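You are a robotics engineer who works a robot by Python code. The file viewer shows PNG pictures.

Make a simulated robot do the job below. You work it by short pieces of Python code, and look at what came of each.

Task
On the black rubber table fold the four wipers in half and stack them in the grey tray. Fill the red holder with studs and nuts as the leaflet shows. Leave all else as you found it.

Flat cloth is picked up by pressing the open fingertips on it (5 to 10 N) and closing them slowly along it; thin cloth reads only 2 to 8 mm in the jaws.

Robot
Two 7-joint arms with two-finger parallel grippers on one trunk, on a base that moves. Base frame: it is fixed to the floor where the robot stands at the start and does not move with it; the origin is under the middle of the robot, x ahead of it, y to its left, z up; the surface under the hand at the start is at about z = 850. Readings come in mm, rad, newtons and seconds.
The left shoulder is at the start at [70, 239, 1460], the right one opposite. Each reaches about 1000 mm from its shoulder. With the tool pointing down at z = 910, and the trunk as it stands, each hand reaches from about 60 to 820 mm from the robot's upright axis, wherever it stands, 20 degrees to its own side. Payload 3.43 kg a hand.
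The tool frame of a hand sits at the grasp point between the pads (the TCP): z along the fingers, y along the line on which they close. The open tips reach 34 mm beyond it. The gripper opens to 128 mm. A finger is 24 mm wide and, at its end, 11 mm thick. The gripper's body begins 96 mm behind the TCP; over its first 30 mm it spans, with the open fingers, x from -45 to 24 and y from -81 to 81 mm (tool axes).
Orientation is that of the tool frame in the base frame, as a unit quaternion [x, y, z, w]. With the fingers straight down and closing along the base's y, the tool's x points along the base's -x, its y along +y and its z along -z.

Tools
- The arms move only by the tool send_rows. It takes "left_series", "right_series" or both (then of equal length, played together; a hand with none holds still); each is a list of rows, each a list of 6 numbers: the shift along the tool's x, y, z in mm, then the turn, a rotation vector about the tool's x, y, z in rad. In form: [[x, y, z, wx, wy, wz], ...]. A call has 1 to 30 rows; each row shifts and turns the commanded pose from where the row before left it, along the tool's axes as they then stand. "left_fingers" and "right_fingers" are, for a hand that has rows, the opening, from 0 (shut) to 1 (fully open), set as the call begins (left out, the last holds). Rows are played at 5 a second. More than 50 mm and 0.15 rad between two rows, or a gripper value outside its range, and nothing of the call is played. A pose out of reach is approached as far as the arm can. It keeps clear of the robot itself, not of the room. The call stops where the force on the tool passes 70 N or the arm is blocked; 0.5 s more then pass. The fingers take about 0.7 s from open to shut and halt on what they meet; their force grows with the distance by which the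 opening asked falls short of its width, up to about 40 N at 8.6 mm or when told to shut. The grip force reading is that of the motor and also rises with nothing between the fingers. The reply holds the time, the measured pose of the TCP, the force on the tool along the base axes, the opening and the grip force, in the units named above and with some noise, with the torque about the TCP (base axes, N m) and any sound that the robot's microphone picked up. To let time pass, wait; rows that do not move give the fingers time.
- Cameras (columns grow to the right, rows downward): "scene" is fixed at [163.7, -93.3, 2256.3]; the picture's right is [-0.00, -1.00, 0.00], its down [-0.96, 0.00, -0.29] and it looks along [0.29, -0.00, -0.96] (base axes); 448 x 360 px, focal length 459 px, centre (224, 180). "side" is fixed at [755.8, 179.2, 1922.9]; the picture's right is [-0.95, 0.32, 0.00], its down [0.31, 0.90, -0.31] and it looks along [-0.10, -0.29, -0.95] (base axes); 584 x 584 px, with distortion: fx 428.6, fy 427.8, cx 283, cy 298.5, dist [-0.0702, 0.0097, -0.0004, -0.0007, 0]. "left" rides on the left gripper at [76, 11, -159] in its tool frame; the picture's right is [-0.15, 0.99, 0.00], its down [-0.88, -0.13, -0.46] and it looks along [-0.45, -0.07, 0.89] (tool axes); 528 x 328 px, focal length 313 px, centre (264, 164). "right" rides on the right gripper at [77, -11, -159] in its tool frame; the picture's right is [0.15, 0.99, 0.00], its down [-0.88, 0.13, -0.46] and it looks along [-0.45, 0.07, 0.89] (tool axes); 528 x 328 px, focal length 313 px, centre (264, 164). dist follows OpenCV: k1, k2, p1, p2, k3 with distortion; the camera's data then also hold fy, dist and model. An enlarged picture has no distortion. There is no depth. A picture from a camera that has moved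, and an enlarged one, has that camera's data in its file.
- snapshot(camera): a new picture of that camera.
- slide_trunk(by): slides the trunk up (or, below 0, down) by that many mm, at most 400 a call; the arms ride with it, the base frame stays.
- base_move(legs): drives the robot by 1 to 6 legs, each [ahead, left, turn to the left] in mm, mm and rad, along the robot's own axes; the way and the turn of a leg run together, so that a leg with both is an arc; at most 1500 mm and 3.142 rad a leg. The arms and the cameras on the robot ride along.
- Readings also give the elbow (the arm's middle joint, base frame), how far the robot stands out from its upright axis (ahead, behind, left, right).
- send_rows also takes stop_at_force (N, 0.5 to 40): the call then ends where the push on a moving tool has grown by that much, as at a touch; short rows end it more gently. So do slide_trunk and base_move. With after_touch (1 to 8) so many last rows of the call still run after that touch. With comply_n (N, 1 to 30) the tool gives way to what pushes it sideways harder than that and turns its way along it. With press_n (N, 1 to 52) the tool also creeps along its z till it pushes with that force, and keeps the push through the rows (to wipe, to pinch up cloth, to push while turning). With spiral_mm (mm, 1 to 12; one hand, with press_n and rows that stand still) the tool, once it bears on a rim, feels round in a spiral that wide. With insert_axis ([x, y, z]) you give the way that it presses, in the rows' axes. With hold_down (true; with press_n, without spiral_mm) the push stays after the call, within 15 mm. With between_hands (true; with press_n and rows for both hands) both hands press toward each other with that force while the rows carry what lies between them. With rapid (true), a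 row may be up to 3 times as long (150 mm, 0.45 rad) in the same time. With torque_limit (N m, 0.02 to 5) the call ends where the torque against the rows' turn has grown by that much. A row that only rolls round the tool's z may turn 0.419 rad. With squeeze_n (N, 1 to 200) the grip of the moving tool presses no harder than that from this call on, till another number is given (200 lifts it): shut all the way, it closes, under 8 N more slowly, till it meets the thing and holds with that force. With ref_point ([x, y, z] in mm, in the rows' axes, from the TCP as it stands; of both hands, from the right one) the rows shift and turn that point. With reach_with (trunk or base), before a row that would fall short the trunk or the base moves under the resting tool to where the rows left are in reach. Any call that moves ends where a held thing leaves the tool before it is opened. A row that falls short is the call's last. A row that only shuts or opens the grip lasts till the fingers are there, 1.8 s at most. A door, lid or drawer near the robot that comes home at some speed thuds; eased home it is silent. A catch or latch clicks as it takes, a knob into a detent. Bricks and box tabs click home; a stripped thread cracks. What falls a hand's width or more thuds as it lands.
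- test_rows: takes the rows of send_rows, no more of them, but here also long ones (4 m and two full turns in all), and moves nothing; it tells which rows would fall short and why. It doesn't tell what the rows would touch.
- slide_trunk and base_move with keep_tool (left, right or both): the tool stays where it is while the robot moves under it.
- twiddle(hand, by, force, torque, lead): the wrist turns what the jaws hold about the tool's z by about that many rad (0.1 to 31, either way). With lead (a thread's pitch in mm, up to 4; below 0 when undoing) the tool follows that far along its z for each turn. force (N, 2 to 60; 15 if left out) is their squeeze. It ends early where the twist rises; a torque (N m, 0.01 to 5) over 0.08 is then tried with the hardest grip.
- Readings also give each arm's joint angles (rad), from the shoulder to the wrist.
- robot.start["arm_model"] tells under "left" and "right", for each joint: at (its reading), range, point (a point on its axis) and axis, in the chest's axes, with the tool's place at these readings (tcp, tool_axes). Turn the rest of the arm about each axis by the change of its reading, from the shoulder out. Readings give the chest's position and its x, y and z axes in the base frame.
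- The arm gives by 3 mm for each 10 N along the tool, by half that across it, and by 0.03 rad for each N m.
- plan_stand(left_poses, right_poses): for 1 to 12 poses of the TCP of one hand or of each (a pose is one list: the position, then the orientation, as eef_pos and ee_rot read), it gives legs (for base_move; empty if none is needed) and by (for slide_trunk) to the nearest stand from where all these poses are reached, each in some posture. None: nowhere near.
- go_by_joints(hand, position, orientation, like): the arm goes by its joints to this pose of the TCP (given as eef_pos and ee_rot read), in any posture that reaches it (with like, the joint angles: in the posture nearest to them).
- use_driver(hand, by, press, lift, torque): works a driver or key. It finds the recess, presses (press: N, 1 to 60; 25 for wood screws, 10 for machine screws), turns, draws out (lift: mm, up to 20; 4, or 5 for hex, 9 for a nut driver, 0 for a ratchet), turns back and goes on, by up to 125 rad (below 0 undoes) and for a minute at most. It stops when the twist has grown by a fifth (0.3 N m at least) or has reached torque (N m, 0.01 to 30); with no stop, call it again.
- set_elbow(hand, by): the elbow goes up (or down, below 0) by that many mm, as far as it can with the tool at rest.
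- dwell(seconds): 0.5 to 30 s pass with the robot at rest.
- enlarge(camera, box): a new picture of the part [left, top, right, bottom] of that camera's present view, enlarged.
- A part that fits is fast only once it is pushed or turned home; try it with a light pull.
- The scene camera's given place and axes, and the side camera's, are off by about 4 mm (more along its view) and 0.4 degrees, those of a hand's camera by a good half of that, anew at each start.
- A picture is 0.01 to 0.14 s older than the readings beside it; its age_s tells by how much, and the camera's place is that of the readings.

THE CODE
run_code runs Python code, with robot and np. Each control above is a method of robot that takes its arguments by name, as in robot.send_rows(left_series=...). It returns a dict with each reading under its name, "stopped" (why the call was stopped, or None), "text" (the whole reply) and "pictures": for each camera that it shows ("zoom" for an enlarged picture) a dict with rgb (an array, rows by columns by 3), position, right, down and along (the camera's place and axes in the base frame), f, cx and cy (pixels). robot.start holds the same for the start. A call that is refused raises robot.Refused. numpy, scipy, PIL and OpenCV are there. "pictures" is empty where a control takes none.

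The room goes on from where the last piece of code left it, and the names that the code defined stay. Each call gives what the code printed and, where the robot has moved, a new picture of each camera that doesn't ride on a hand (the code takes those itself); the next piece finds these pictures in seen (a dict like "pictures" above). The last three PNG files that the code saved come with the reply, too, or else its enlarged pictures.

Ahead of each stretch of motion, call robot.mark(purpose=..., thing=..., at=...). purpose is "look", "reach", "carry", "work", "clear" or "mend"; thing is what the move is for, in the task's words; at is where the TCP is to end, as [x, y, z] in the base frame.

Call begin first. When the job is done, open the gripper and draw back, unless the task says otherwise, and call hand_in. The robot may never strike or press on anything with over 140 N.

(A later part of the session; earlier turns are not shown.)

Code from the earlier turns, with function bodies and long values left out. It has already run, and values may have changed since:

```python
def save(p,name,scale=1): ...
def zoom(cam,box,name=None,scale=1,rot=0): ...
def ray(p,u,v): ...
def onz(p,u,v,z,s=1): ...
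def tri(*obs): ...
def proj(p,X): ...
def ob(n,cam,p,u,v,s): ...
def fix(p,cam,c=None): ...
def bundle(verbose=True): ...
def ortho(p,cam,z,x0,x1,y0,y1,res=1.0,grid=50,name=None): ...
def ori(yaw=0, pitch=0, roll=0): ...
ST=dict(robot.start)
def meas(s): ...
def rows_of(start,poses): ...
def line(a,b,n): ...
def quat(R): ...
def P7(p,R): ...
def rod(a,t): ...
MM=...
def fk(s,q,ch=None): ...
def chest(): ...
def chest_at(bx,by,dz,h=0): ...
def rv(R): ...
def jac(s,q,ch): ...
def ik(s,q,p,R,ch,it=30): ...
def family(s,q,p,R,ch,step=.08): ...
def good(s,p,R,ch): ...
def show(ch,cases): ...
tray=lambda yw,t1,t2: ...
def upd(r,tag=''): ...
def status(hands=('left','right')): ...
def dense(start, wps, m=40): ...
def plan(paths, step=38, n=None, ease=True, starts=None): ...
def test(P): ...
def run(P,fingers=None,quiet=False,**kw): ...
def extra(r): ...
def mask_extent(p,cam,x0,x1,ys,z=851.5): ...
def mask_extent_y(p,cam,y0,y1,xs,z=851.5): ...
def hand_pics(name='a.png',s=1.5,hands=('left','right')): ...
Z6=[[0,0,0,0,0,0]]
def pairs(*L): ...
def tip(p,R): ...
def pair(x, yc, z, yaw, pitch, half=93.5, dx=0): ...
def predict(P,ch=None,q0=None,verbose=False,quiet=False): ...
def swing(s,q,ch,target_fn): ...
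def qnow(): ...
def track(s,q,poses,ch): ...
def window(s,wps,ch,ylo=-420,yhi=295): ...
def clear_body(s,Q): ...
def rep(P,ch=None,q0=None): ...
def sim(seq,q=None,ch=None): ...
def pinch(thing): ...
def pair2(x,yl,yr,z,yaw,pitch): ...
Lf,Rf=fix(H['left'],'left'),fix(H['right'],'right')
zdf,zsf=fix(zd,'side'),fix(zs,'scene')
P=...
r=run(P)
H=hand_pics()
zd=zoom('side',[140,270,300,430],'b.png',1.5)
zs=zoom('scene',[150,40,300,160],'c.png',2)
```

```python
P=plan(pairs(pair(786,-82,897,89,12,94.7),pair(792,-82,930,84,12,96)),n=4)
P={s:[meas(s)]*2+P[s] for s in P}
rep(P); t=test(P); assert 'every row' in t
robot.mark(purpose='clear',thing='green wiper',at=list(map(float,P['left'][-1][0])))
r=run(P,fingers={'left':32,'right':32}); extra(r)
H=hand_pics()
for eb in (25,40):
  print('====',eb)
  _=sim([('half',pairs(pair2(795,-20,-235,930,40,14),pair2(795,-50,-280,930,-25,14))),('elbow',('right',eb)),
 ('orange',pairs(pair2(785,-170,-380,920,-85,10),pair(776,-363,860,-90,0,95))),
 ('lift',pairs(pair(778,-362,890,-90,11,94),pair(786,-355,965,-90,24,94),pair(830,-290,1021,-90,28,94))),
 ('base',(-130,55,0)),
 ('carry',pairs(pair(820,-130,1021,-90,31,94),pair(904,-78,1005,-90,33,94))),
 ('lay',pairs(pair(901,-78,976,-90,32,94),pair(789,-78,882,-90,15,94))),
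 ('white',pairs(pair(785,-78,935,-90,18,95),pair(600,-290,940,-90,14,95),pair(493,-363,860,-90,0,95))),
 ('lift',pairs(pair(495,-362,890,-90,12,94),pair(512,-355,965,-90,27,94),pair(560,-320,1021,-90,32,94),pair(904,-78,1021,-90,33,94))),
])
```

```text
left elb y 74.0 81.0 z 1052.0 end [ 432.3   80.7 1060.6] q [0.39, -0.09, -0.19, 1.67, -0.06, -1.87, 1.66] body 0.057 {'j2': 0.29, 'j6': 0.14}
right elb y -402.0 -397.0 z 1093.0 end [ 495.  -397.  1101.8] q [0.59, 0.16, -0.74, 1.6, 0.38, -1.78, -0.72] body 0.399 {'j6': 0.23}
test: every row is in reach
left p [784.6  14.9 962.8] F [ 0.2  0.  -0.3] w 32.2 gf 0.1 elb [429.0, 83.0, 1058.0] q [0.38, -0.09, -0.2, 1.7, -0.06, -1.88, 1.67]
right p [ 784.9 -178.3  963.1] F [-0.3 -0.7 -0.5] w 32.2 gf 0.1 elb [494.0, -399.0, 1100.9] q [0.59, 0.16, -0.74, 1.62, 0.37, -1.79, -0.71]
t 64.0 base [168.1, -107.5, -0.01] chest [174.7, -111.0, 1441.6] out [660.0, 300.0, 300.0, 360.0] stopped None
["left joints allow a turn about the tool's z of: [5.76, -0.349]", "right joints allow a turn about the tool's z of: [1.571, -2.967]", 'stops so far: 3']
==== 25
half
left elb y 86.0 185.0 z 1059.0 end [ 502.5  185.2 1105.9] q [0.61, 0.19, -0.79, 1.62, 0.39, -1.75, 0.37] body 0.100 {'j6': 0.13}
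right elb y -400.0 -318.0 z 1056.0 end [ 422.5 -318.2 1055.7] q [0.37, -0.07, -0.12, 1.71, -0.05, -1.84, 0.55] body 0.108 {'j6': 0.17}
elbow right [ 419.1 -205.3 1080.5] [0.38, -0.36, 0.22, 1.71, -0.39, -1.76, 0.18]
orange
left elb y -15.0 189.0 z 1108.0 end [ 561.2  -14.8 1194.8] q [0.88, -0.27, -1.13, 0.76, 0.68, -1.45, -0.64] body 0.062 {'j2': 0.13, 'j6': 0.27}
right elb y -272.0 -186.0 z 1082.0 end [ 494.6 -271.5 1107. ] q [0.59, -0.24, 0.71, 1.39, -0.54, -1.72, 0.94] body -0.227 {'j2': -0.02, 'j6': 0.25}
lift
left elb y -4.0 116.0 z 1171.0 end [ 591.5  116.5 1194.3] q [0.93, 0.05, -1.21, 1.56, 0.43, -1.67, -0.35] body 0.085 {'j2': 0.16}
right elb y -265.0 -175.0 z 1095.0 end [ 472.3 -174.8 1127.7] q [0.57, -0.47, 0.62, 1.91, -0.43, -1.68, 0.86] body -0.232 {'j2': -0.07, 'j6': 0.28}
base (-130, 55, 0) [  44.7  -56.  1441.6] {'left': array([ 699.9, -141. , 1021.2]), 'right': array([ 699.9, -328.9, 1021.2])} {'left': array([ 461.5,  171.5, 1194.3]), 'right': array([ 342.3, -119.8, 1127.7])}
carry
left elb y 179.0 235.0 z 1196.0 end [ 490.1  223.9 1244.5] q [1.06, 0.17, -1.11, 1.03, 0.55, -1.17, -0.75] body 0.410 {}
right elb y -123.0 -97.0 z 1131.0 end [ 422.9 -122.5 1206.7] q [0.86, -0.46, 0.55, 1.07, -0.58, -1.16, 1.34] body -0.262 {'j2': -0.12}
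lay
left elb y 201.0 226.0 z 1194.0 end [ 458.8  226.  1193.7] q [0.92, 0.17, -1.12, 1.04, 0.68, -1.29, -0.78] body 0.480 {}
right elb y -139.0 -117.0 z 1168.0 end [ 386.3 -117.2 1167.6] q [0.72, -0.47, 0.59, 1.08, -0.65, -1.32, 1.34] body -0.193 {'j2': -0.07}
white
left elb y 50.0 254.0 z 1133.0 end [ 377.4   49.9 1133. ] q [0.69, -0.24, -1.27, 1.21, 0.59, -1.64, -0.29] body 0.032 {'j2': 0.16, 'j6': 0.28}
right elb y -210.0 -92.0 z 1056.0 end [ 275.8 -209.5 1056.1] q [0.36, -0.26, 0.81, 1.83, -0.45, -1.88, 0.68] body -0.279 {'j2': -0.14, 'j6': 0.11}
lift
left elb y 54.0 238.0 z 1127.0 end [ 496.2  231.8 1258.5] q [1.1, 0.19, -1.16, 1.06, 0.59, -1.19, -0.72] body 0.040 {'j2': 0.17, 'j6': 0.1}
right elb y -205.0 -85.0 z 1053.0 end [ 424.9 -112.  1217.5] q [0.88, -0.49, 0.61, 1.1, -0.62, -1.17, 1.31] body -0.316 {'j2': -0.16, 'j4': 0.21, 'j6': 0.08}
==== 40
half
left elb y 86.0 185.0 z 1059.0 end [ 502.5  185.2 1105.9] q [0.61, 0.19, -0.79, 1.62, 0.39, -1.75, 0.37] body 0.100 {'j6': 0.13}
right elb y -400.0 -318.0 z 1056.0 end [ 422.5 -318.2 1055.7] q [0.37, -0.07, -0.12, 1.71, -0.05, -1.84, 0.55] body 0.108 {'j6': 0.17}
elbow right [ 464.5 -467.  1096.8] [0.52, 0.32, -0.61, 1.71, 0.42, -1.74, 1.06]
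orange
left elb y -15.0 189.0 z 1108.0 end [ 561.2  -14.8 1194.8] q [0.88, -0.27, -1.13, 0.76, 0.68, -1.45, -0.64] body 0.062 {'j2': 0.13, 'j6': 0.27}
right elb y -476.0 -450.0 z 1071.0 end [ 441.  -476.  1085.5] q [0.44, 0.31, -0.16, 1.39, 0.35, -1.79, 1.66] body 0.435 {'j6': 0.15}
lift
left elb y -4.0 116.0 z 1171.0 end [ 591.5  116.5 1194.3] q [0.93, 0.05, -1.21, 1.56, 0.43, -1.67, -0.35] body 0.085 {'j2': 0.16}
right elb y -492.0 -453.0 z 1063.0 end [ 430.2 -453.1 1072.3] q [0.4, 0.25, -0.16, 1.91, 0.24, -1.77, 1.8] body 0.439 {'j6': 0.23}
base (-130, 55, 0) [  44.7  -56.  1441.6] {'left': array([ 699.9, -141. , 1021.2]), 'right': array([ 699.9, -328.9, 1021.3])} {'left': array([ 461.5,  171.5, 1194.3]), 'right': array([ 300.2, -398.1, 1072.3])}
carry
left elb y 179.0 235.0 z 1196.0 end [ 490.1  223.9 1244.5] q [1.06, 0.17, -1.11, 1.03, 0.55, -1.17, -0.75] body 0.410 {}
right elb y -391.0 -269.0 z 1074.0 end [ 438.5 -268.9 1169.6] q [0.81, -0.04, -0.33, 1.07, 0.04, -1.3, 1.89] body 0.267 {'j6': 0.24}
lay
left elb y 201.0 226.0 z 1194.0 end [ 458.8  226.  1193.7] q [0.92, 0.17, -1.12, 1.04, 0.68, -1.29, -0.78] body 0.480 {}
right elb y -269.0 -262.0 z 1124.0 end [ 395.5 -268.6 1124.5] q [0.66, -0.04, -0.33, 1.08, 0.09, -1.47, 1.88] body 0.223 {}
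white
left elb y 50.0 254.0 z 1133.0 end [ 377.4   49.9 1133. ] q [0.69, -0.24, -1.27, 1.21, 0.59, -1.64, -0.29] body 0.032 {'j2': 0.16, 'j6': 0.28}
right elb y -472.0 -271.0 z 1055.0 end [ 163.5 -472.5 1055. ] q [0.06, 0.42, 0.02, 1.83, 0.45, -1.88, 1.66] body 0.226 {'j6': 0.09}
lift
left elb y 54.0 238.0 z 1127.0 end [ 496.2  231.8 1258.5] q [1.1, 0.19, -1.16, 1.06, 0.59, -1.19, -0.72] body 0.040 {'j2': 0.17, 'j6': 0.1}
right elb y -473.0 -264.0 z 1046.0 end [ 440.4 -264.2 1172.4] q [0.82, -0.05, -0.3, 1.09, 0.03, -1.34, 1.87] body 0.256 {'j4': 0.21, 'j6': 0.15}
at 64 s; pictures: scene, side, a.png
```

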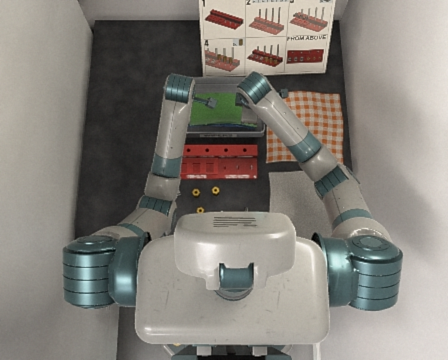

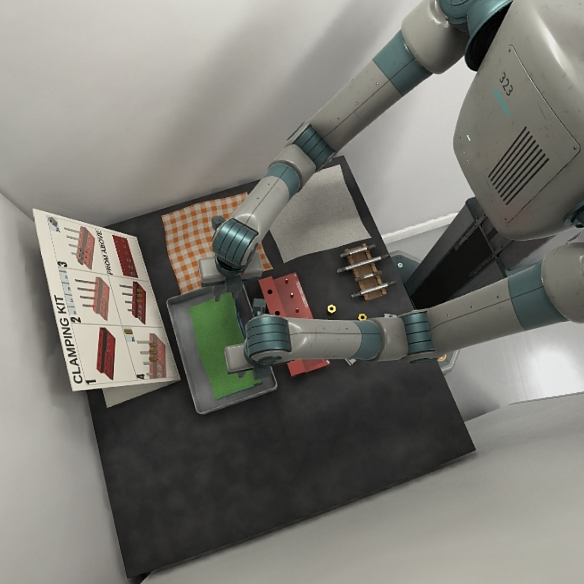

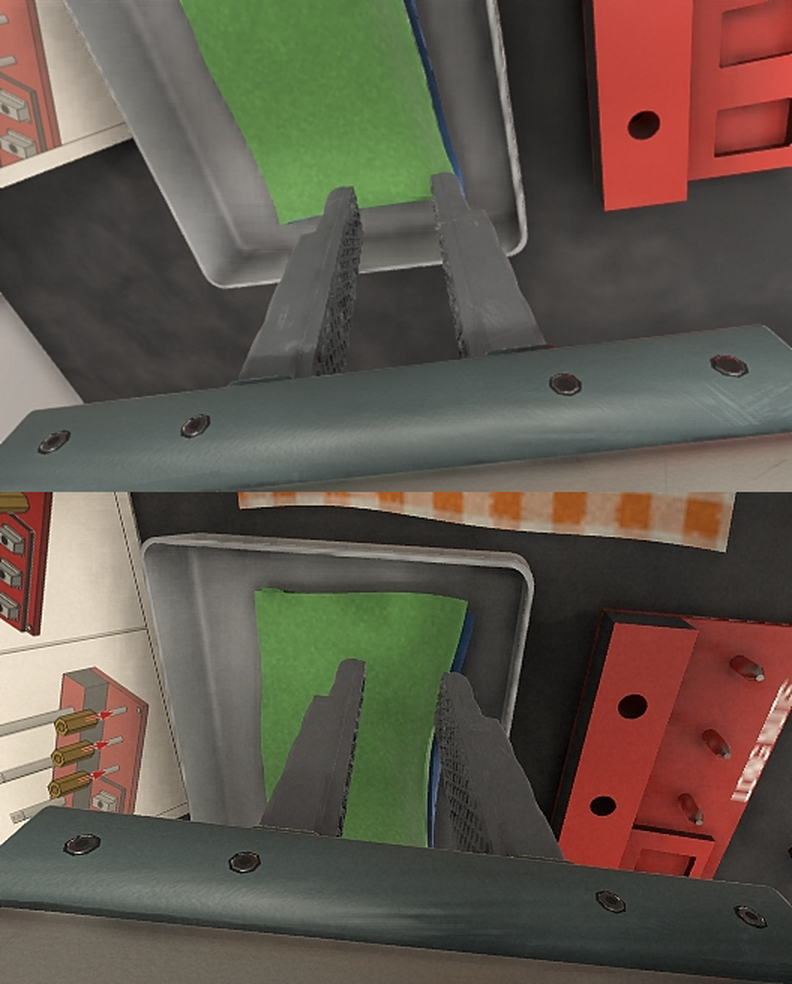

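```python
def posture(s,p,R,ey,ch=None,q0=None):
    ch=ch or chest(); q0=np.array(q0 if q0 is not None else MM[s][2]*np.array([1,0,0,1,0,1,0]))
    F=[q for q in family(s,q0,np.array(p,float),R,ch,.03) if abs(q[2])<1.6]
    return min(F,key=lambda q:abs(fk(s,q,ch)[2][3][1]-ey))
def jpath(s,q0,q1,ch=None,n=10,verbose=True):
    ch=ch or chest(); out=[]
    for t in np.linspace(0,1,n+1):
        q=np.array(q0)*(1-t)+np.array(q1)*t; p,R,pts,_=fk(s,q,ch)
        ext=np.array([p+R@np.array(v) for v in[(0,0,34),(100,30,-150),(100,-30,-150),(24,81,-96),(24,-81,-96),(-24,81,-96),(-24,-81,-96),(-47,0,-110)]])
        if verbose: print('  tip',ext[0],'elb',pts[3],'hand y',ext[:,1].min().round(),ext[:,1].max().round(),'zmin',ext[1:,2].min().round(),'body %.2f'%clear_body(s,q),'j6 %.2f'%q[5])
pt,Rt=tip([778,-440,925],ori(-90,13)); qt=posture('right',pt,Rt,-408); print(np.round(qt,2).tolist())
jpath('right',ST['right_joint angles'],qt)
q=qnow(); q['right']=qt
_=sim([('orange',{'left':[tip([795,-60,930],ori(20,14)),tip([785,-190,922],ori(-80,11)),tip([778.4,-268,860],ori(-88.6,0))],'right':[(pt,Rt),tip([777,-448,915],ori(-90,10)),tip([773.7,-458,860],ori(-88.6,0))]}),
 ('lift',pairs(pair(778,-362,890,-90,11,94),pair(786,-355,965,-90,24,94),pair(830,-290,1021,-90,28,94))),
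 ('base',(-130,55,0)),
 ('carry',pairs(pair(820,-130,1021,-90,31,94),pair(904,-78,1005,-90,33,94))),
 ('lay',pairs(pair(901,-78,976,-90,32,94),pair(789,-78,882,-90,15,94))),
 ('white',pairs(pair(785,-78,935,-90,18,95),pair(600,-290,940,-90,14,95),pair(493,-363,860,-90,0,95))),
 ('lift',pairs(pair(495,-362,890,-90,12,94),pair(512,-355,965,-90,27,94),pair(560,-320,1021,-90,32,94),pair(904,-78,1021,-90,33,94))),
],q)
```

```text
[0.34, 0.13, 0.09, 1.73, 0.13, -1.85, 1.49]
  tip [ 787.8 -178.2  932.1] elb [ 493.6 -398.6 1100.7] hand y -280.0 -131.0 zmin 1042.0 body 0.40 j6 -1.79
  tip [ 796.4 -195.3  937.7] elb [ 486.4 -399.3 1095.5] hand y -301.0 -143.0 zmin 1046.0 body 0.39 j6 -1.80
  tip [ 803.5 -215.1  941.9] elb [ 479.  -400.2 1090.4] hand y -315.0 -148.0 zmin 1052.0 body 0.38 j6 -1.80
  tip [ 808.9 -237.3  944.6] elb [ 471.2 -401.1 1085.4] hand y -322.0 -160.0 zmin 1058.0 body 0.37 j6 -1.81
  tip [ 812.3 -261.8  945.8] elb [ 463.2 -402.2 1080.4] hand y -351.0 -182.0 zmin 1064.0 body 0.36 j6 -1.82
  tip [ 813.4 -288.3  945.6] elb [ 454.9 -403.4 1075.5] hand y -375.0 -211.0 zmin 1062.0 body 0.35 j6 -1.82
  tip [ 812.1 -316.4  943.9] elb [ 446.3 -404.6 1070.7] hand y -405.0 -237.0 zmin 1055.0 body 0.34 j6 -1.83
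  tip [ 808.  -346.   940.9] elb [ 437.4 -405.9 1066. ] hand y -429.0 -267.0 zmin 1049.0 body 0.33 j6 -1.83
  tip [ 801.  -376.7  936.6] elb [ 428.1 -407.2 1061.4] hand y -446.0 -282.0 zmin 1043.0 body 0.32 j6 -1.84
  tip [ 791.  -408.1  931.2] elb [ 418.6 -408.6 1057. ] hand y -457.0 -306.0 zmin 1038.0 body 0.31 j6 -1.85
  tip [ 777.8 -440.   924.9] elb [ 408.8 -409.9 1052.7] hand y -487.0 -340.0 zmin 1033.0 body 0.30 j6 -1.85
orange
left elb y -17.0 140.0 z 1059.0 end [ 561.6  -16.8 1196.4] q [0.88, -0.27, -1.13, 0.74, 0.68, -1.45, -0.63] body 0.058 {'j2': 0.13, 'j6': 0.13}
right elb y -422.0 -410.0 z 1053.0 end [ 442.5 -421.5 1071.5] q [0.43, 0.16, 0.06, 1.4, 0.12, -1.84, 1.45] body 0.301 {'j6': 0.12}
lift
left elb y -5.0 117.0 z 1171.0 end [ 591.7  116.6 1194.5] q [0.93, 0.05, -1.21, 1.56, 0.43, -1.67, -0.35] body 0.082 {'j2': 0.16}
right elb y -421.0 -376.0 z 1045.0 end [ 430.7 -376.2 1059.3] q [0.39, 0.06, 0.03, 1.91, 0.06, -1.81, 1.55] body 0.239 {'j6': 0.18}
base (-130, 55, 0) [  44.7  -56.  1441.6] {'left': array([ 699.9, -141. , 1021.2]), 'right': array([ 699.9, -328.9, 1021.2])} {'left': array([ 461.7,  171.6, 1194.5]), 'right': array([ 300.7, -321.2, 1059.3])}
carry
left elb y 179.0 235.0 z 1196.0 end [ 490.2  224.  1244.7] q [1.06, 0.17, -1.11, 1.03, 0.55, -1.17, -0.75] body 0.410 {}
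right elb y -315.0 -230.0 z 1062.0 end [ 429.9 -229.9 1165.7] q [0.79, -0.15, -0.12, 1.07, -0.12, -1.3, 1.74] body 0.151 {'j2': 0.25, 'j6': 0.21}
lay
left elb y 201.0 226.0 z 1194.0 end [ 458.9  226.1 1193.8] q [0.92, 0.17, -1.12, 1.04, 0.68, -1.29, -0.78] body 0.480 {}
right elb y -230.0 -228.0 z 1122.0 end [ 386.2 -227.9 1122.1] q [0.64, -0.15, -0.11, 1.08, -0.1, -1.47, 1.73] body 0.103 {'j2': 0.25}
white
left elb y 50.0 254.0 z 1133.0 end [ 377.6   49.9 1133.2] q [0.69, -0.24, -1.27, 1.21, 0.59, -1.64, -0.29] body 0.032 {'j2': 0.16, 'j6': 0.29}
right elb y -396.0 -227.0 z 1030.0 end [ 175.7 -396.5 1030.3] q [0.09, 0.22, 0.22, 1.83, 0.21, -1.96, 1.4] body 0.094 {'j2': 0.25, 'j6': 0.01}
lift
left elb y 54.0 238.0 z 1128.0 end [ 496.3  231.9 1258.7] q [1.1, 0.19, -1.16, 1.06, 0.59, -1.19, -0.72] body 0.041 {'j2': 0.17, 'j6': 0.1}
right elb y -395.0 -224.0 z 1021.0 end [ 431.9 -223.6 1169.7] q [0.79, -0.17, -0.08, 1.09, -0.14, -1.33, 1.72] body 0.136 {'j2': 0.24, 'j4': 0.21, 'j6': 0.07}
at 64 s; pictures: none, as the robot has not moved
```

```python
robot.mark(purpose='reach',thing='orange checked wiper',at=[773.7,-458,885])
r=upd(robot.go_by_joints(hand='right',position=list(map(float,pt)),orientation=quat(Rt),like=list(map(float,qt)))); status(); extra(r)
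P=plan({'left':[tip([795,-60,930],ori(20,14)),tip([785,-190,922],ori(-80,11)),tip([778.4,-268,861],ori(-88.6,0))],'right':[tip([778,-441,924],ori(-90,13)),tip([777,-448,915],ori(-90,10)),tip([773.7,-458,861],ori(-88.6,0))]},step=40)
rep(P); print(len(P['left'])); t=test(P)
HR=hand_pics(hands=('right',))
```

```text
left p [784.6  14.4 962.7] F [ 0.5  0.  -0.2] w 32.2 gf 0.1 elb [429.0, 83.0, 1059.0] q [0.38, -0.09, -0.2, 1.69, -0.06, -1.87, 1.67]
right p [ 770.6 -440.2  957.8] F [-0.1 -0.7 -0.5] w 32.2 gf 0.0 elb [408.0, -403.0, 1052.0] q [0.34, 0.11, 0.11, 1.74, 0.1, -1.87, 1.47]
t 67.6 base [168.1, -107.5, -0.01] chest [174.3, -111.7, 1442.2] out [660.0, 300.0, 300.0, 370.0] stopped None
['stops so far: 3']
left elb y -17.0 139.0 z 1061.0 end [ 561.3  -16.8 1196.9] q [0.88, -0.27, -1.13, 0.74, 0.68, -1.45, -0.63] body 0.059 {'j2': 0.13, 'j6': 0.14}
right elb y -416.0 -403.0 z 1053.0 end [ 443.2 -416.2 1071.5] q [0.43, 0.14, 0.08, 1.4, 0.1, -1.84, 1.43] body 0.283 {'j6': 0.12}
26
test: every row is in reach
at 68 s; pictures: scene, side, a.png
```

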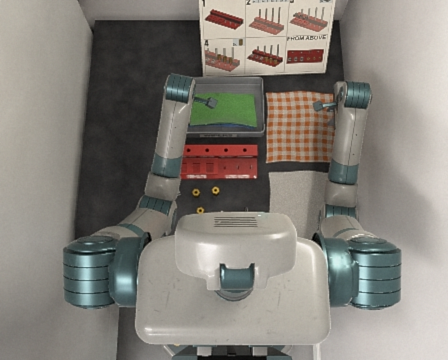

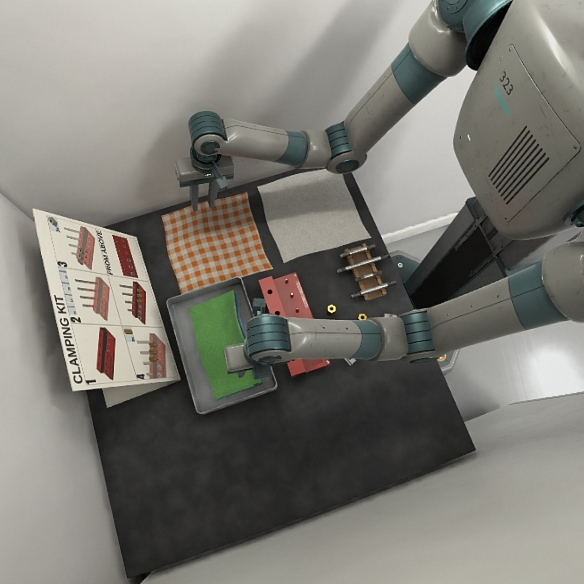

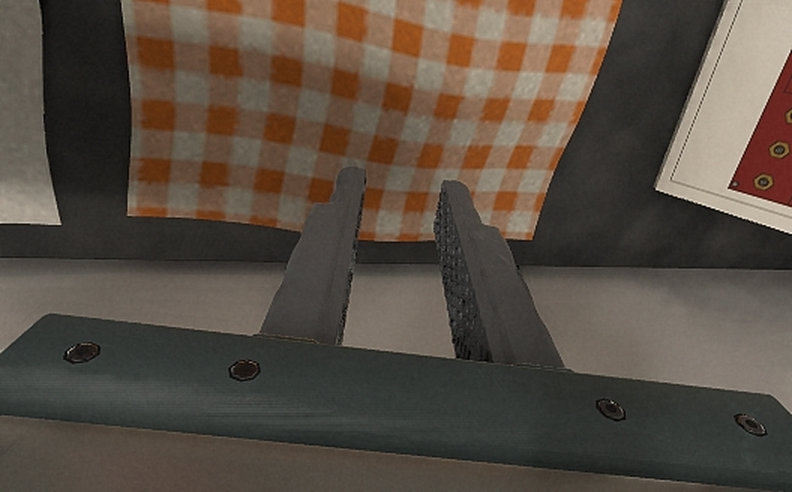

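```python
print(mask_extent(HR['right'],'right',637,670,[-460]),mask_extent(HR['right'],'right',885,920,[-460]))
P=plan({'left':[tip([795,-70,930],ori(15,14)),tip([783,-225,922],ori(-80,10)),tip([779,-268,895],ori(-88,4)),tip([778.4,-270,861],ori(-88.6,0))],
        'right':[tip([778,-441,924],ori(-90,13)),tip([777,-452,918],ori(-90,11)),tip([775,-459,892],ori(-89,5)),tip([773.7,-460,861],ori(-88.6,0))]},step=42)
rep(P); print(len(P['left'])); t=test(P); assert 'every row' in t and len(P['left'])<=30
r=run(P,fingers={'left':44,'right':44}); extra(r)
H=hand_pics()
print(mask_extent(H['left'],'left',637,670,[-270]),mask_extent(H['left'],'left',885,920,[-270]),mask_extent(H['right'],'right',637,670,[-460]),mask_extent(H['right'],'right',885,920,[-460]))
```

```text
[653.1] [901.6]
left elb y -20.0 129.0 z 1061.0 end [ 560.9  -19.8 1198.1] q [0.89, -0.28, -1.12, 0.73, 0.68, -1.45, -0.63] body 0.052 {'j2': 0.12, 'j6': 0.14}
right elb y -417.0 -403.0 z 1053.0 end [ 443.  -417.4 1071.6] q [0.43, 0.15, 0.08, 1.4, 0.1, -1.84, 1.43] body 0.283 {'j6': 0.13}
25
test: every row is in reach
left p [ 777.3 -268.8  894.6] F [ 0.5 -0.1  0.5] w 44.2 gf 0.2 elb [559.0, -12.0, 1190.0] q [0.87, -0.26, -1.11, 0.79, 0.66, -1.48, -0.62]
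right p [ 774.4 -459.3  895.8] F [-0.1 -0.1  0.3] w 44.2 gf 0.1 elb [440.0, -415.0, 1069.0] q [0.42, 0.14, 0.09, 1.43, 0.1, -1.86, 1.42]
t 74.1 base [168.1, -107.5, -0.01] chest [175.2, -112.9, 1442.0] out [680.0, 300.0, 310.0, 390.0] stopped None
["left joints allow a turn about the tool's z of: [2.443, -1.571]", "right joints allow a turn about the tool's z of: [2.094, -5.061]", 'stops so far: 3']
[655.9] [904.4] [653.1] [901.4]
at 74 s; pictures: scene, side, a.png
```

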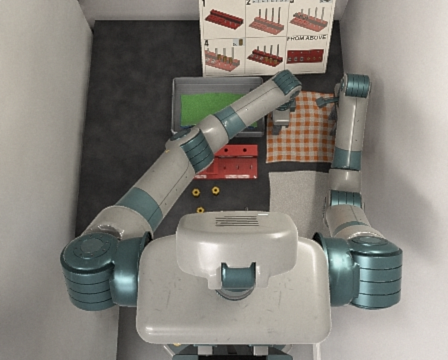

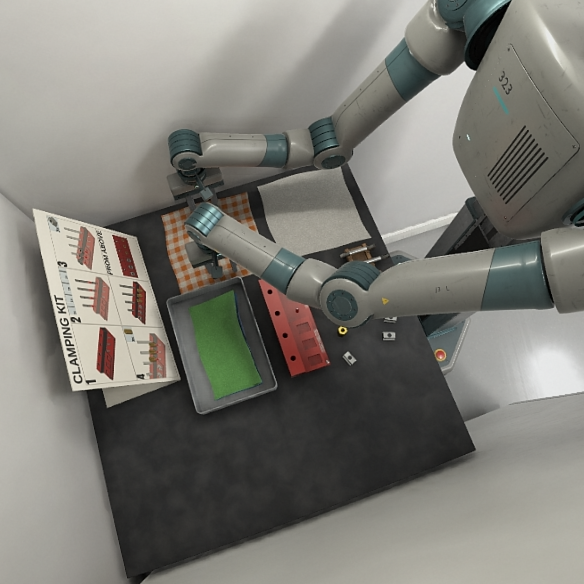

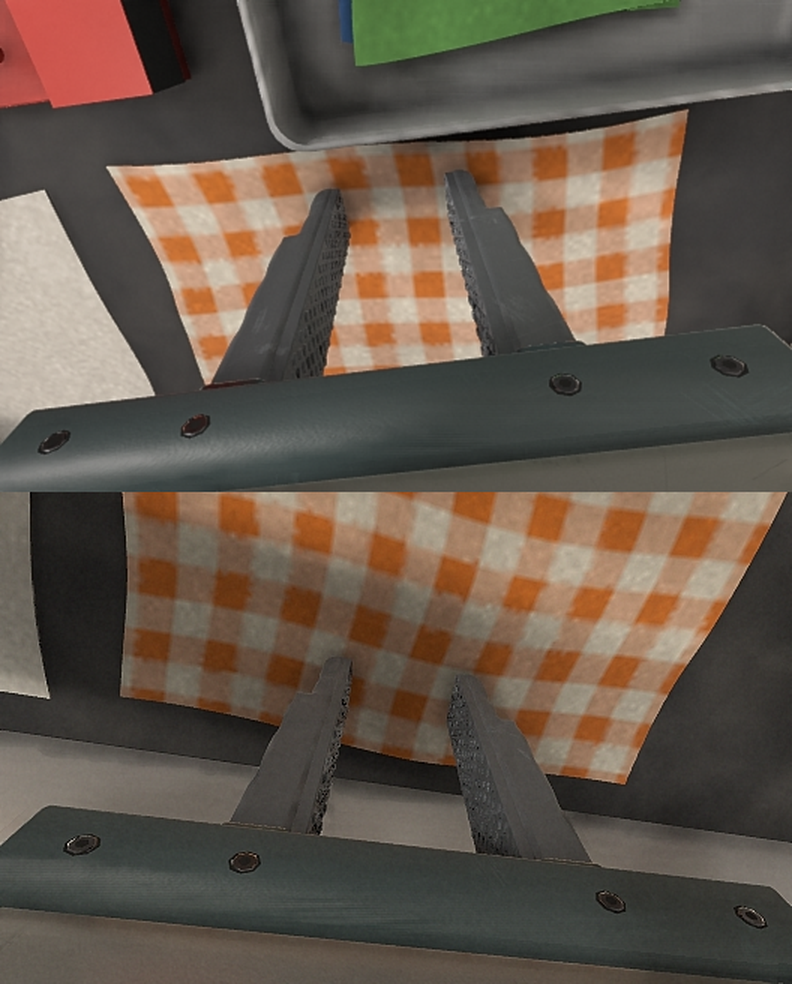

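```python
def pinch(thing,dl=(0,0,0),dr=(0,0,0)):
    robot.mark(purpose='work',thing=thing,at=[float(ST['left_eef_pos'][0]),float(ST['left_eef_pos'][1]),885.5])
    f=lambda s,d:[list(map(float,meas(s)[1].T@np.array(d,float)))+[0,0,0]]+Z6*4
    r=upd(robot.send_rows(left_series=f('left',dl),right_series=f('right',dr),press_n=7)); status()
    assert not r['stopped'] and min(ST['left_force'][2],ST['right_force'][2])>4.5
    r=upd(robot.send_rows(left_series=Z6*4,right_series=Z6*4,left_fingers=0,right_fingers=0,press_n=7,squeeze_n=7)); status(); extra(r)
pinch('orange checked wiper',(2,-1,0),(0.8,0,0))
H=hand_pics()
```

```text
left p [ 779.5 -269.7  885.7] F [-1.2  1.4  9.4] w 44.2 gf 0.0 elb [558.0, -22.0, 1194.0] q [0.87, -0.28, -1.11, 0.72, 0.65, -1.44, -0.64]
right p [ 775.3 -458.9  885.6] F [ 0.7 -0.4  6. ] w 44.2 gf 0.1 elb [440.0, -414.0, 1069.0] q [0.42, 0.14, 0.09, 1.4, 0.09, -1.82, 1.42]
t 75.5 base [168.1, -107.4, -0.01] chest [173.0, -111.9, 1442.3] out [680.0, 300.0, 310.0, 390.0] stopped None
left p [ 780.3 -270.7  885.7] F [ 1.6 -0.2  6.7] w 2.8 gf 6.2 elb [558.0, -24.0, 1196.0] q [0.88, -0.29, -1.11, 0.7, 0.66, -1.44, -0.65]
right p [ 775.2 -458.8  885.5] F [-1.6 -0.5  7.1] w 4.2 gf 6.0 elb [439.0, -413.0, 1068.0] q [0.42, 0.14, 0.09, 1.4, 0.09, -1.82, 1.42]
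t 79.2 base [168.1, -107.5, -0.01] chest [173.3, -112.2, 1442.1] out [680.0, 300.0, 310.0, 390.0] stopped None
["left joints allow a turn about the tool's z of: [2.443, -1.396]", "right joints allow a turn about the tool's z of: [2.094, -5.061]", 'stops so far: 3']
at 79 s; pictures: scene, side, a.png
```

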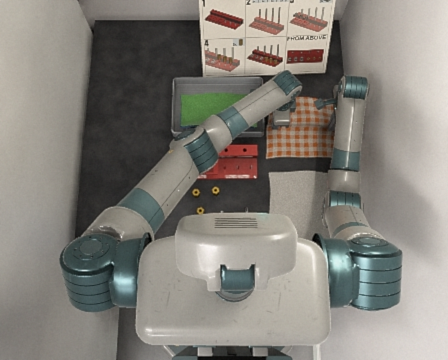

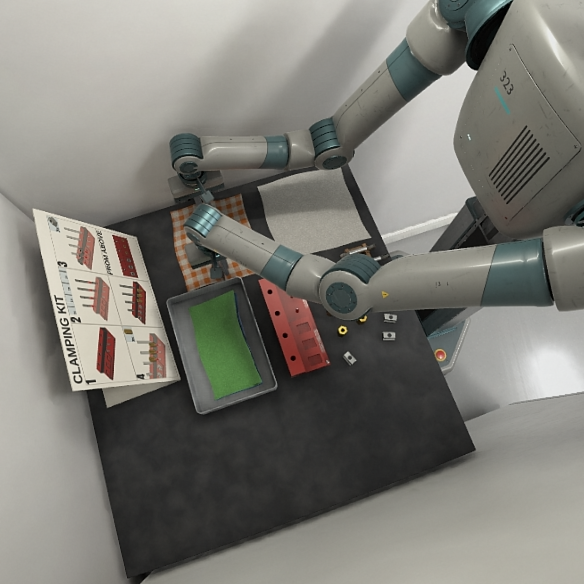

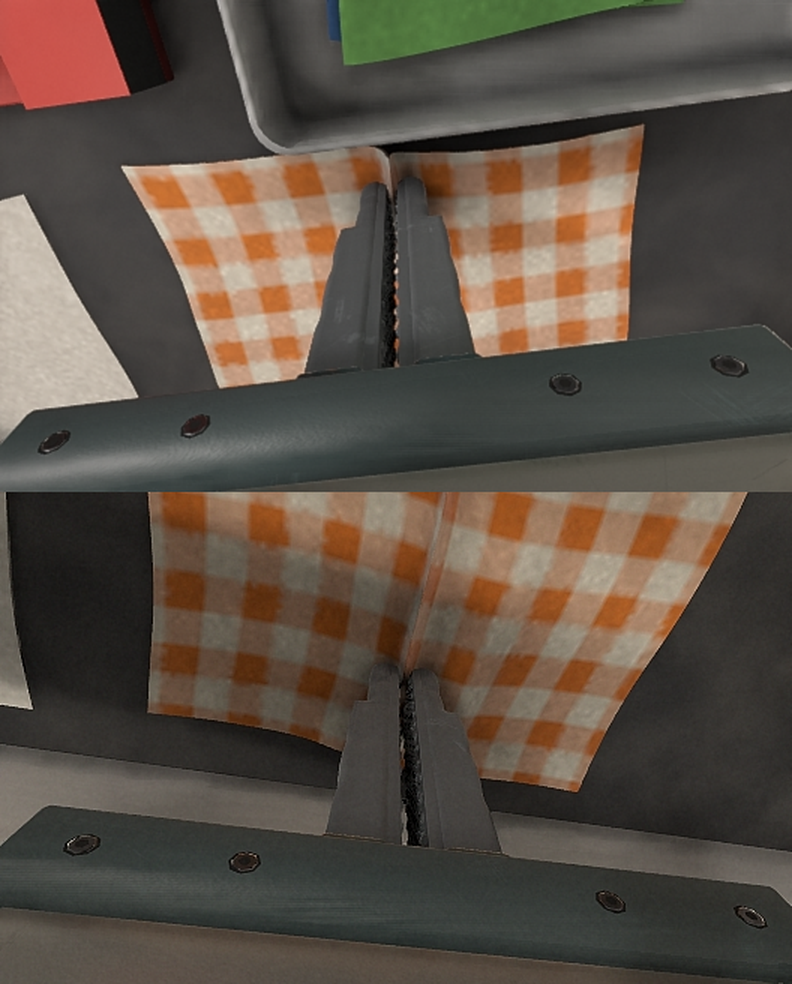

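```python
liftO=pairs(pair(779,-365,890,-89,11,94,2),pair(787,-364,965,-89.5,24,94,1),pair(815,-345,1018,-90,28,94.3),pair(850,-270,1023,-90,28,94.3))
for b in[(-140,45,17),(-155,45,17)]:
  print('=====',b)
  _=sim([('lift',liftO),('base',b),
 ('carry',pairs(pair(830,-110,1023,-90,31,94),pair(904,-75,1005,-90,33,94))),
 ('lay',pairs(pair(901,-75,976,-90,32,94),pair(789,-75,882,-90,15,94))),
 ('white',pairs(pair(785,-75,935,-90,18,95),pair(620,-280,935,-90,17,95),pair(510,-355,890,-90,9,95),pair(493,-363,858,-90,0,95))),
 ('lift',pairs(pair(495,-362,890,-90,14,94),pair(512,-358,965,-90,29,94),pair(570,-335,1021,-90,35,94),pair(904,-75,1021,-90,33,94))),
])
```

```text
===== (-140, 45, 17)
lift
left elb y -14.0 129.0 z 1171.0 end [ 590.9  128.5 1195.9] q [0.93, 0.08, -1.16, 1.53, 0.43, -1.65, -0.41] body 0.061 {'j2': 0.14}
right elb y -413.0 -354.0 z 1045.0 end [ 446.2 -354.2 1067.8] q [0.43, 0.0, 0.02, 1.84, 0.01, -1.79, 1.54] body 0.198 {'j6': 0.19}
base (-140, 45, 17) [  33.3  -67.2 1459.1] {'left': array([ 709.9, -130.7, 1040.1]), 'right': array([ 709.9, -319.2, 1040.2])} {'left': array([ 450.9,  173.5, 1212.9]), 'right': array([ 306.2, -309.2, 1084.8])}
carry
left elb y 182.0 232.0 z 1214.0 end [ 476.9  207.6 1257.8] q [1.04, 0.15, -1.08, 0.94, 0.54, -1.11, -0.8] body 0.440 {}
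right elb y -303.0 -229.0 z 1087.0 end [ 425.7 -229.4 1194.8] q [0.82, -0.18, -0.09, 0.95, -0.16, -1.21, 1.75] body 0.114 {'j2': 0.22, 'j6': 0.23}
lay
left elb y 179.0 208.0 z 1209.0 end [ 446.1  207.7 1208.6] q [0.91, 0.15, -1.09, 0.94, 0.67, -1.24, -0.85] body 0.451 {}
right elb y -230.0 -227.0 z 1152.0 end [ 386.1 -227.3 1152.4] q [0.68, -0.18, -0.08, 0.95, -0.13, -1.38, 1.74] body 0.085 {'j2': 0.22}
white
left elb y 43.0 241.0 z 1142.0 end [ 359.6   42.7 1143.7] q [0.66, -0.23, -1.24, 1.16, 0.55, -1.61, -0.35] body 0.032 {'j2': 0.17}
right elb y -395.0 -225.0 z 1043.0 end [ 170.9 -395.  1045.9] q [0.1, 0.19, 0.21, 1.77, 0.18, -1.91, 1.4] body 0.067 {'j2': 0.21, 'j6': 0.1}
lift
left elb y 47.0 216.0 z 1133.0 end [ 482.2  215.6 1269.7] q [1.08, 0.17, -1.13, 0.98, 0.58, -1.13, -0.78] body 0.041 {'j2': 0.18, 'j6': 0.17}
right elb y -393.0 -223.0 z 1036.0 end [ 426.8 -223.3 1198.1] q [0.82, -0.19, -0.06, 0.98, -0.18, -1.24, 1.73] body 0.116 {'j2': 0.21, 'j4': 0.27, 'j6': 0.12}
===== (-155, 45, 17)
lift
left elb y -14.0 129.0 z 1171.0 end [ 590.9  128.5 1195.9] q [0.93, 0.08, -1.16, 1.53, 0.43, -1.65, -0.41] body 0.061 {'j2': 0.14}
right elb y -413.0 -354.0 z 1045.0 end [ 446.2 -354.2 1067.8] q [0.43, 0.0, 0.02, 1.84, 0.01, -1.79, 1.54] body 0.198 {'j6': 0.19}
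base (-155, 45, 17) [  18.3  -67.2 1459.1] {'left': array([ 694.9, -130.7, 1040.1]), 'right': array([ 694.9, -319.2, 1040.2])} {'left': array([ 435.9,  173.5, 1212.9]), 'right': array([ 291.2, -309.2, 1084.8])}
carry
left elb y 181.0 224.0 z 1214.0 end [ 468.   191.  1267.4] q [1.07, 0.11, -1.08, 0.83, 0.56, -1.06, -0.85] body 0.439 {}
right elb y -303.0 -230.0 z 1088.0 end [ 424.8 -230.  1213.3] q [0.87, -0.18, -0.09, 0.84, -0.15, -1.15, 1.76] body 0.126 {'j2': 0.22, 'j6': 0.23}
lay
left elb y 157.0 192.0 z 1217.0 end [ 438.1  192.3 1216.7] q [0.93, 0.12, -1.08, 0.84, 0.68, -1.21, -0.9] body 0.410 {}
right elb y -231.0 -228.0 z 1168.0 end [ 386.9 -228.  1168.1] q [0.73, -0.18, -0.07, 0.85, -0.13, -1.34, 1.74] body 0.102 {'j2': 0.22}
white
left elb y 38.0 230.0 z 1147.0 end [ 350.1   38.1 1150.3] q [0.68, -0.24, -1.22, 1.11, 0.56, -1.59, -0.38] body 0.026 {'j2': 0.16}
right elb y -395.0 -226.0 z 1045.0 end [ 170.2 -394.9 1048.7] q [0.14, 0.19, 0.2, 1.73, 0.17, -1.9, 1.39] body 0.081 {'j2': 0.22, 'j6': 0.1}
lift
left elb y 43.0 204.0 z 1138.0 end [ 472.2  199.9 1277.1] q [1.1, 0.14, -1.12, 0.88, 0.6, -1.09, -0.82] body 0.036 {'j2': 0.17, 'j6': 0.2}
right elb y -393.0 -225.0 z 1036.0 end [ 424.9 -224.6 1215.2] q [0.87, -0.19, -0.05, 0.88, -0.18, -1.19, 1.74] body 0.133 {'j2': 0.21, 'j6': 0.13}
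at 79 s; pictures: none, as the robot has not moved
```

```python
P=plan(pairs(pair(779,-365,890,-89,11,94,2),pair(787,-364,965,-89.5,24,94,1),pair(840,-345,1010,-90,28,94.3)),step=30)
P={s:[meas(s)]*2+P[s] for s in P}
rep(P); t=test(P); assert 'every row' in t
robot.mark(purpose='carry',thing='orange checked wiper',at=[780,18,915])
r=run(P,fingers={'left':0,'right':0},squeeze_n=30); extra(r)
assert not r['stopped']
r=upd(robot.slide_trunk(by=17)); 
r=upd(robot.base_move(legs=[[-140,32,0.008]])); status(); extra(r)
H=hand_pics()
```

```text
left elb y -31.0 59.0 z 1170.0 end [ 586.9   59.2 1199.8] q [0.93, -0.08, -1.21, 1.37, 0.38, -1.61, -0.37] body 0.024 {'j2': 0.1}
right elb y -414.0 -399.0 z 1046.0 end [ 432.9 -398.8 1063.7] q [0.4, 0.1, 0.13, 1.83, 0.11, -1.76, 1.46] body 0.284 {'j6': 0.2}
test: every row is in reach
left p [ 823.3 -250.3 1037.6] F [ 0.3 -2.5 -0.2] w 2.5 gf 40.2 elb [585.0, 63.0, 1193.0] q [0.92, -0.08, -1.19, 1.4, 0.37, -1.62, -0.37]
right p [ 824.6 -440.5 1037.4] F [-0.1  1.  -0.9] w 2.2 gf 39.3 elb [432.0, -398.1, 1062.0] q [0.4, 0.1, 0.14, 1.85, 0.12, -1.77, 1.46]
t 82.1 base [168.1, -107.5, -0.01] chest [175.0, -112.6, 1442.3] out [680.0, 300.0, 300.0, 370.0] stopped None
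["left joints allow a turn about the tool's z of: [3.316, -1.745]", "right joints allow a turn about the tool's z of: [1.222, -5.585]", 'stops so far: 3']
left p [ 681.9 -209.  1053.8] F [ 0.4 -2.6  0. ] w 2.5 gf 39.9 elb [441.0, 103.0, 1211.0] q [0.92, -0.07, -1.2, 1.4, 0.38, -1.62, -0.36]
right p [ 685.  -399.3 1054.1] F [ 0.2  0.9 -0.9] w 2.2 gf 39.0 elb [291.0, -362.0, 1078.0] q [0.39, 0.1, 0.14, 1.85, 0.12, -1.77, 1.46]
t 85.3 base [24.8, -79.5, 0.003] chest [31.9, -79.5, 1458.6] out [680.0, 300.0, 300.0, 370.0] stopped None
['stops so far: 3']
at 86 s; pictures: scene, side, a.png
```

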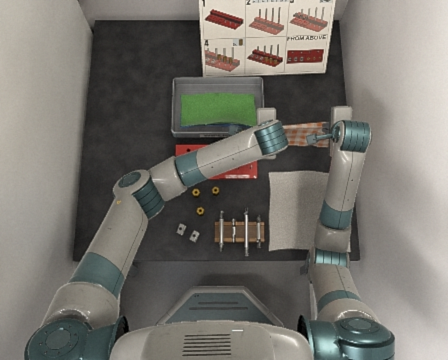

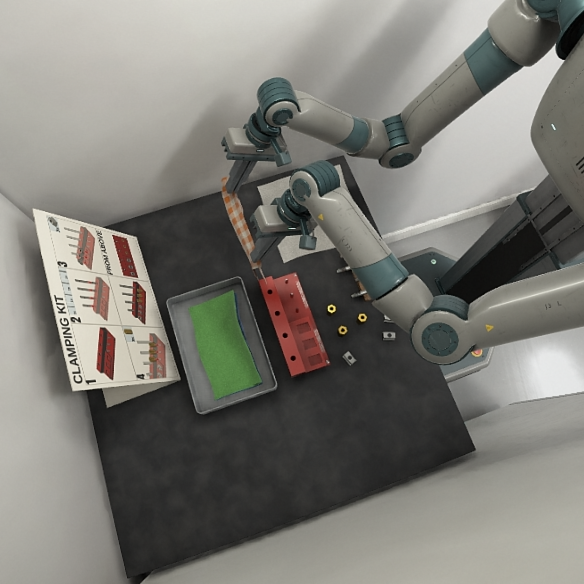

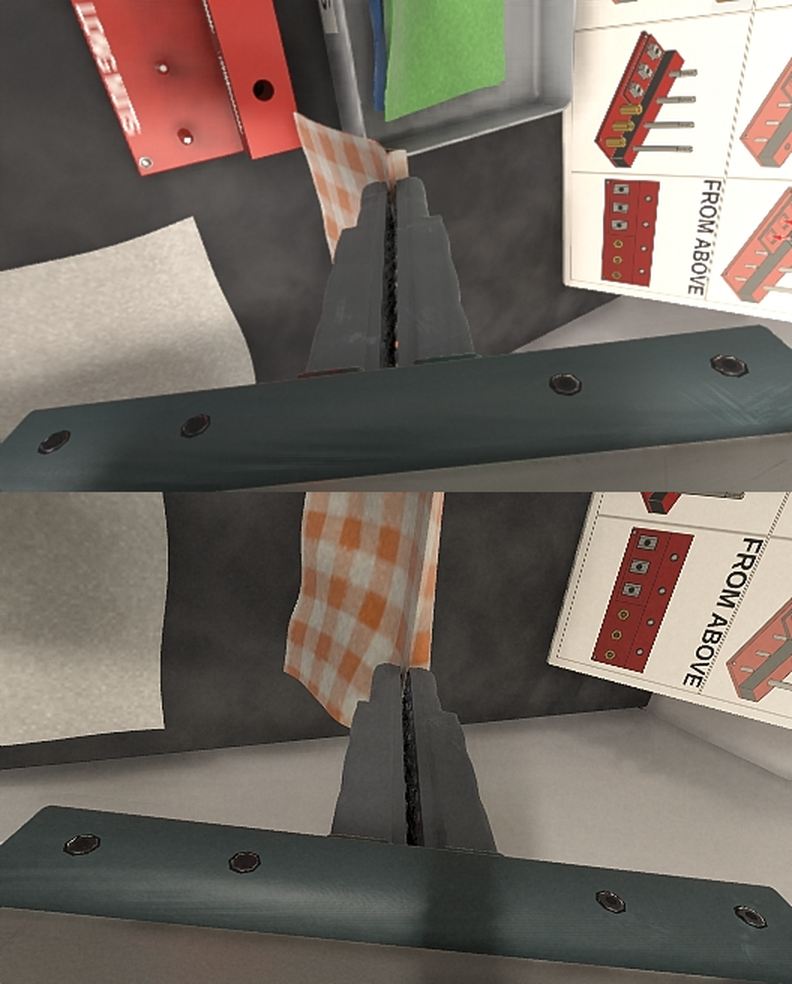

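```python
P=plan(pairs(pair(800,-135,1026,-90,30,95),pair(897,-76,1008,-90,32,95)),step=30)
rep(P); t=test(P); assert 'every row' in t
r=run(P); extra(r)
H=hand_pics()
zd=zoom('side',[140,270,300,430],'b.png',1.5); zs=zoom('scene',[150,40,300,160],'c.png',2)
```

```text
left elb y 109.0 227.0 z 1211.0 end [ 472.5  205.8 1258.8] q [1.05, 0.17, -1.08, 0.96, 0.56, -1.13, -0.82] body 0.287 {}
right elb y -356.0 -234.0 z 1080.0 end [ 424.3 -234.3 1192.9] q [0.81, -0.18, -0.09, 0.97, -0.17, -1.25, 1.76] body 0.107 {'j2': 0.22, 'j6': 0.25}
test: every row is in reach
left p [ 878.8   20.4 1037.3] F [ 0.3 -1.9  0.4] w 2.5 gf 39.5 elb [470.0, 212.0, 1255.0] q [1.04, 0.18, -1.06, 1.01, 0.55, -1.16, -0.82]
right p [ 879. -169. 1037.] F [ 0.5 -0.6 -0.8] w 2.2 gf 39.4 elb [420.0, -230.0, 1189.0] q [0.8, -0.2, -0.07, 1.01, -0.18, -1.27, 1.74]
t 90.7 base [24.8, -79.5, 0.003] chest [33.1, -77.1, 1458.6] out [880.0, 300.0, 380.0, 310.0] stopped None
["left joints allow a turn about the tool's z of: [2.443, -4.538]", "right joints allow a turn about the tool's z of: [0.873, -5.585]", 'stops so far: 3']
at 91 s; pictures: scene, side, a.png, b.png, c.png
```

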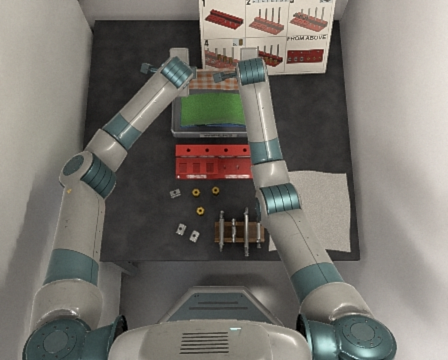

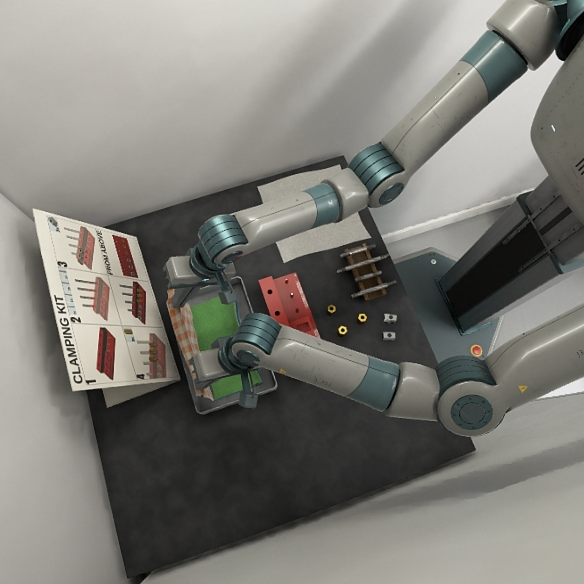

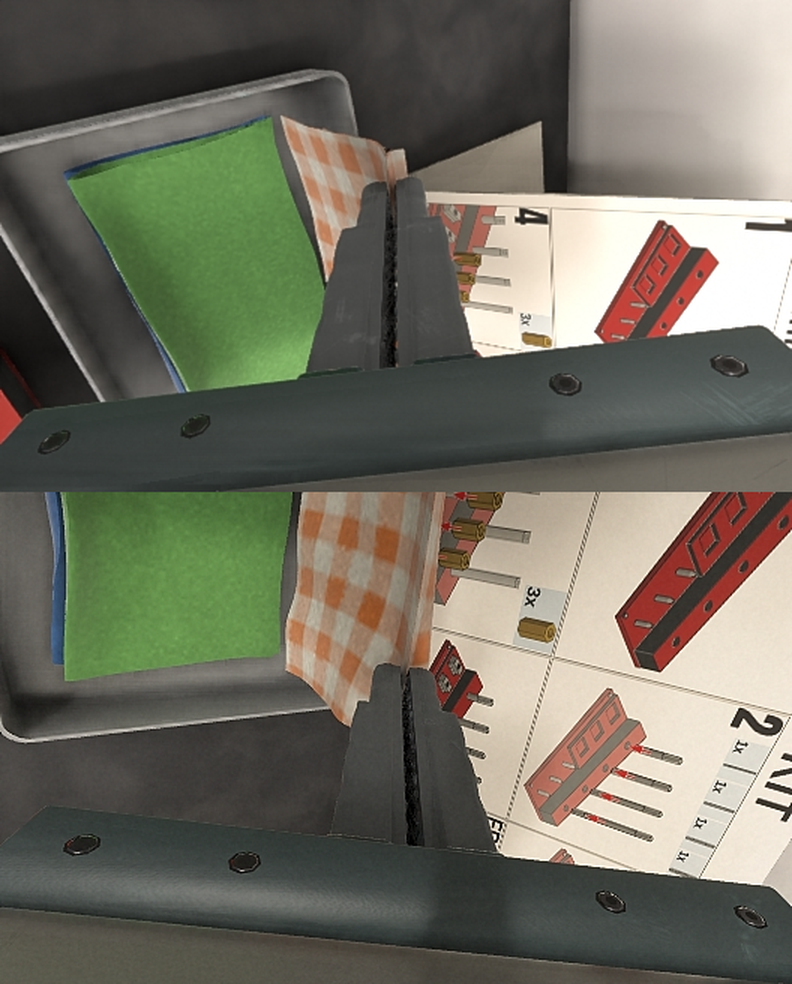

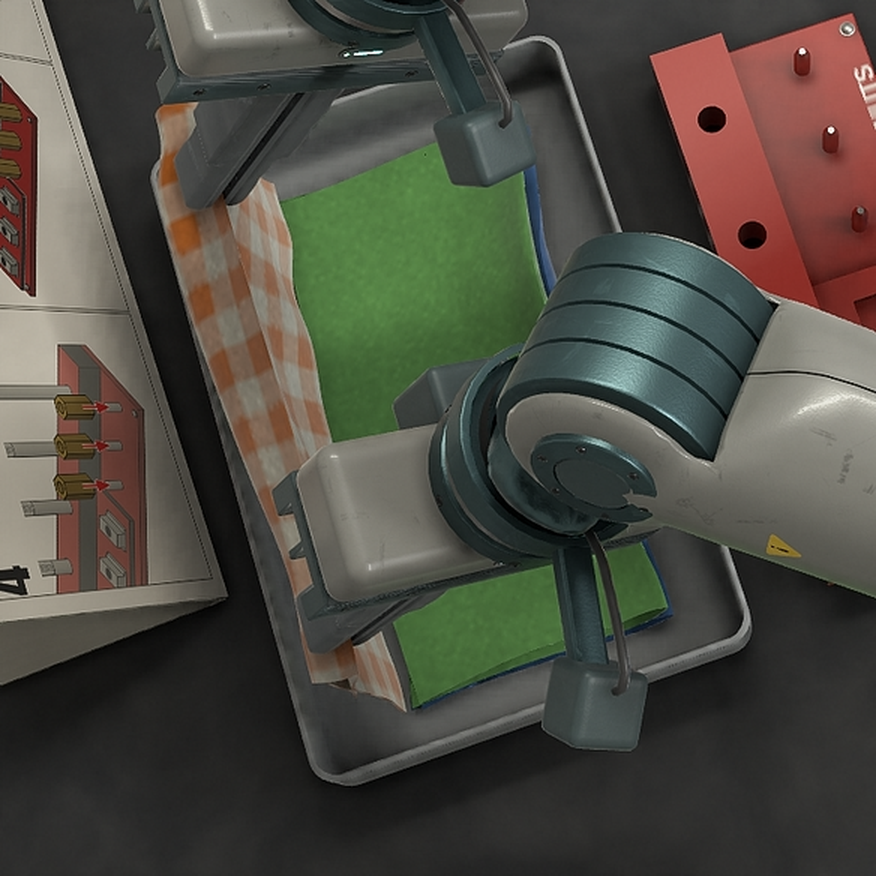

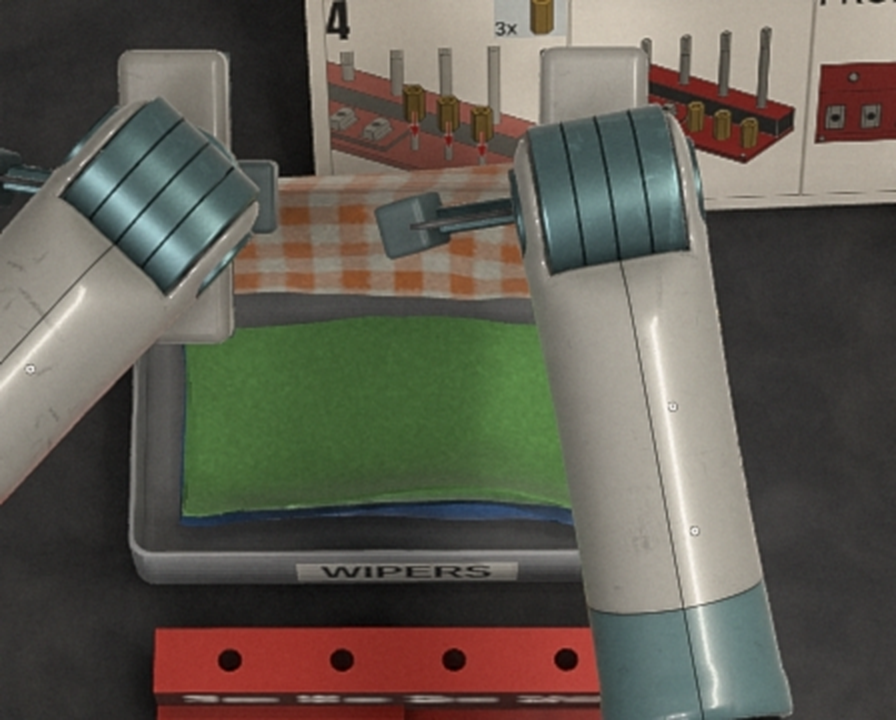

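```python
Lf,Rf=fix(H['left'],'left'),fix(H['right'],'right'); zdf,zsf=fix(zd,'side'),fix(zs,'scene')
print('or L near',tri((Lf,280,115,1.5),(zdf,408,711,1.5)))
print('or R near',tri((Rf,286,671-492,1.5),(zdf,274,182,1.5)))
print('green L far',tri((Lf,272,118,1.5),(zsf,187,329,2)),'near',tri((Lf,69,180,1.5),(zsf,185,515,2),(zdf,668,610,1.5)))
P=plan(pairs(pair(901,-76,976,-90,32,95),pair(863,-76,943,-90,27,95),pair(820,-76,903,-90,21,95),pair(788,-76,882,-90,16,95)),step=15)
rep(P); t=test(P)
```

```text
or L near (array([891.4,  50.1, 891.2]), [0.3, 0.3])
or R near (array([ 881.1, -192.8,  917.7]), [0.6, 0.6])
green L far (array([897.2,  43.5, 849.5]), [1.0, 1.0]) near (array([772.7,  41.1, 868.5]), [1.0, 0.6, 1.6])
left elb y 188.0 207.0 z 1204.0 end [ 439.6  207.1 1204. ] q [0.9, 0.17, -1.08, 0.97, 0.65, -1.23, -0.85] body 0.491 {}
right elb y -233.0 -229.0 z 1147.0 end [ 380.5 -229.  1146.6] q [0.66, -0.2, -0.06, 0.98, -0.16, -1.38, 1.73] body 0.067 {'j2': 0.21}
test: every row is in reach
at 91 s; pictures: scene, side
```

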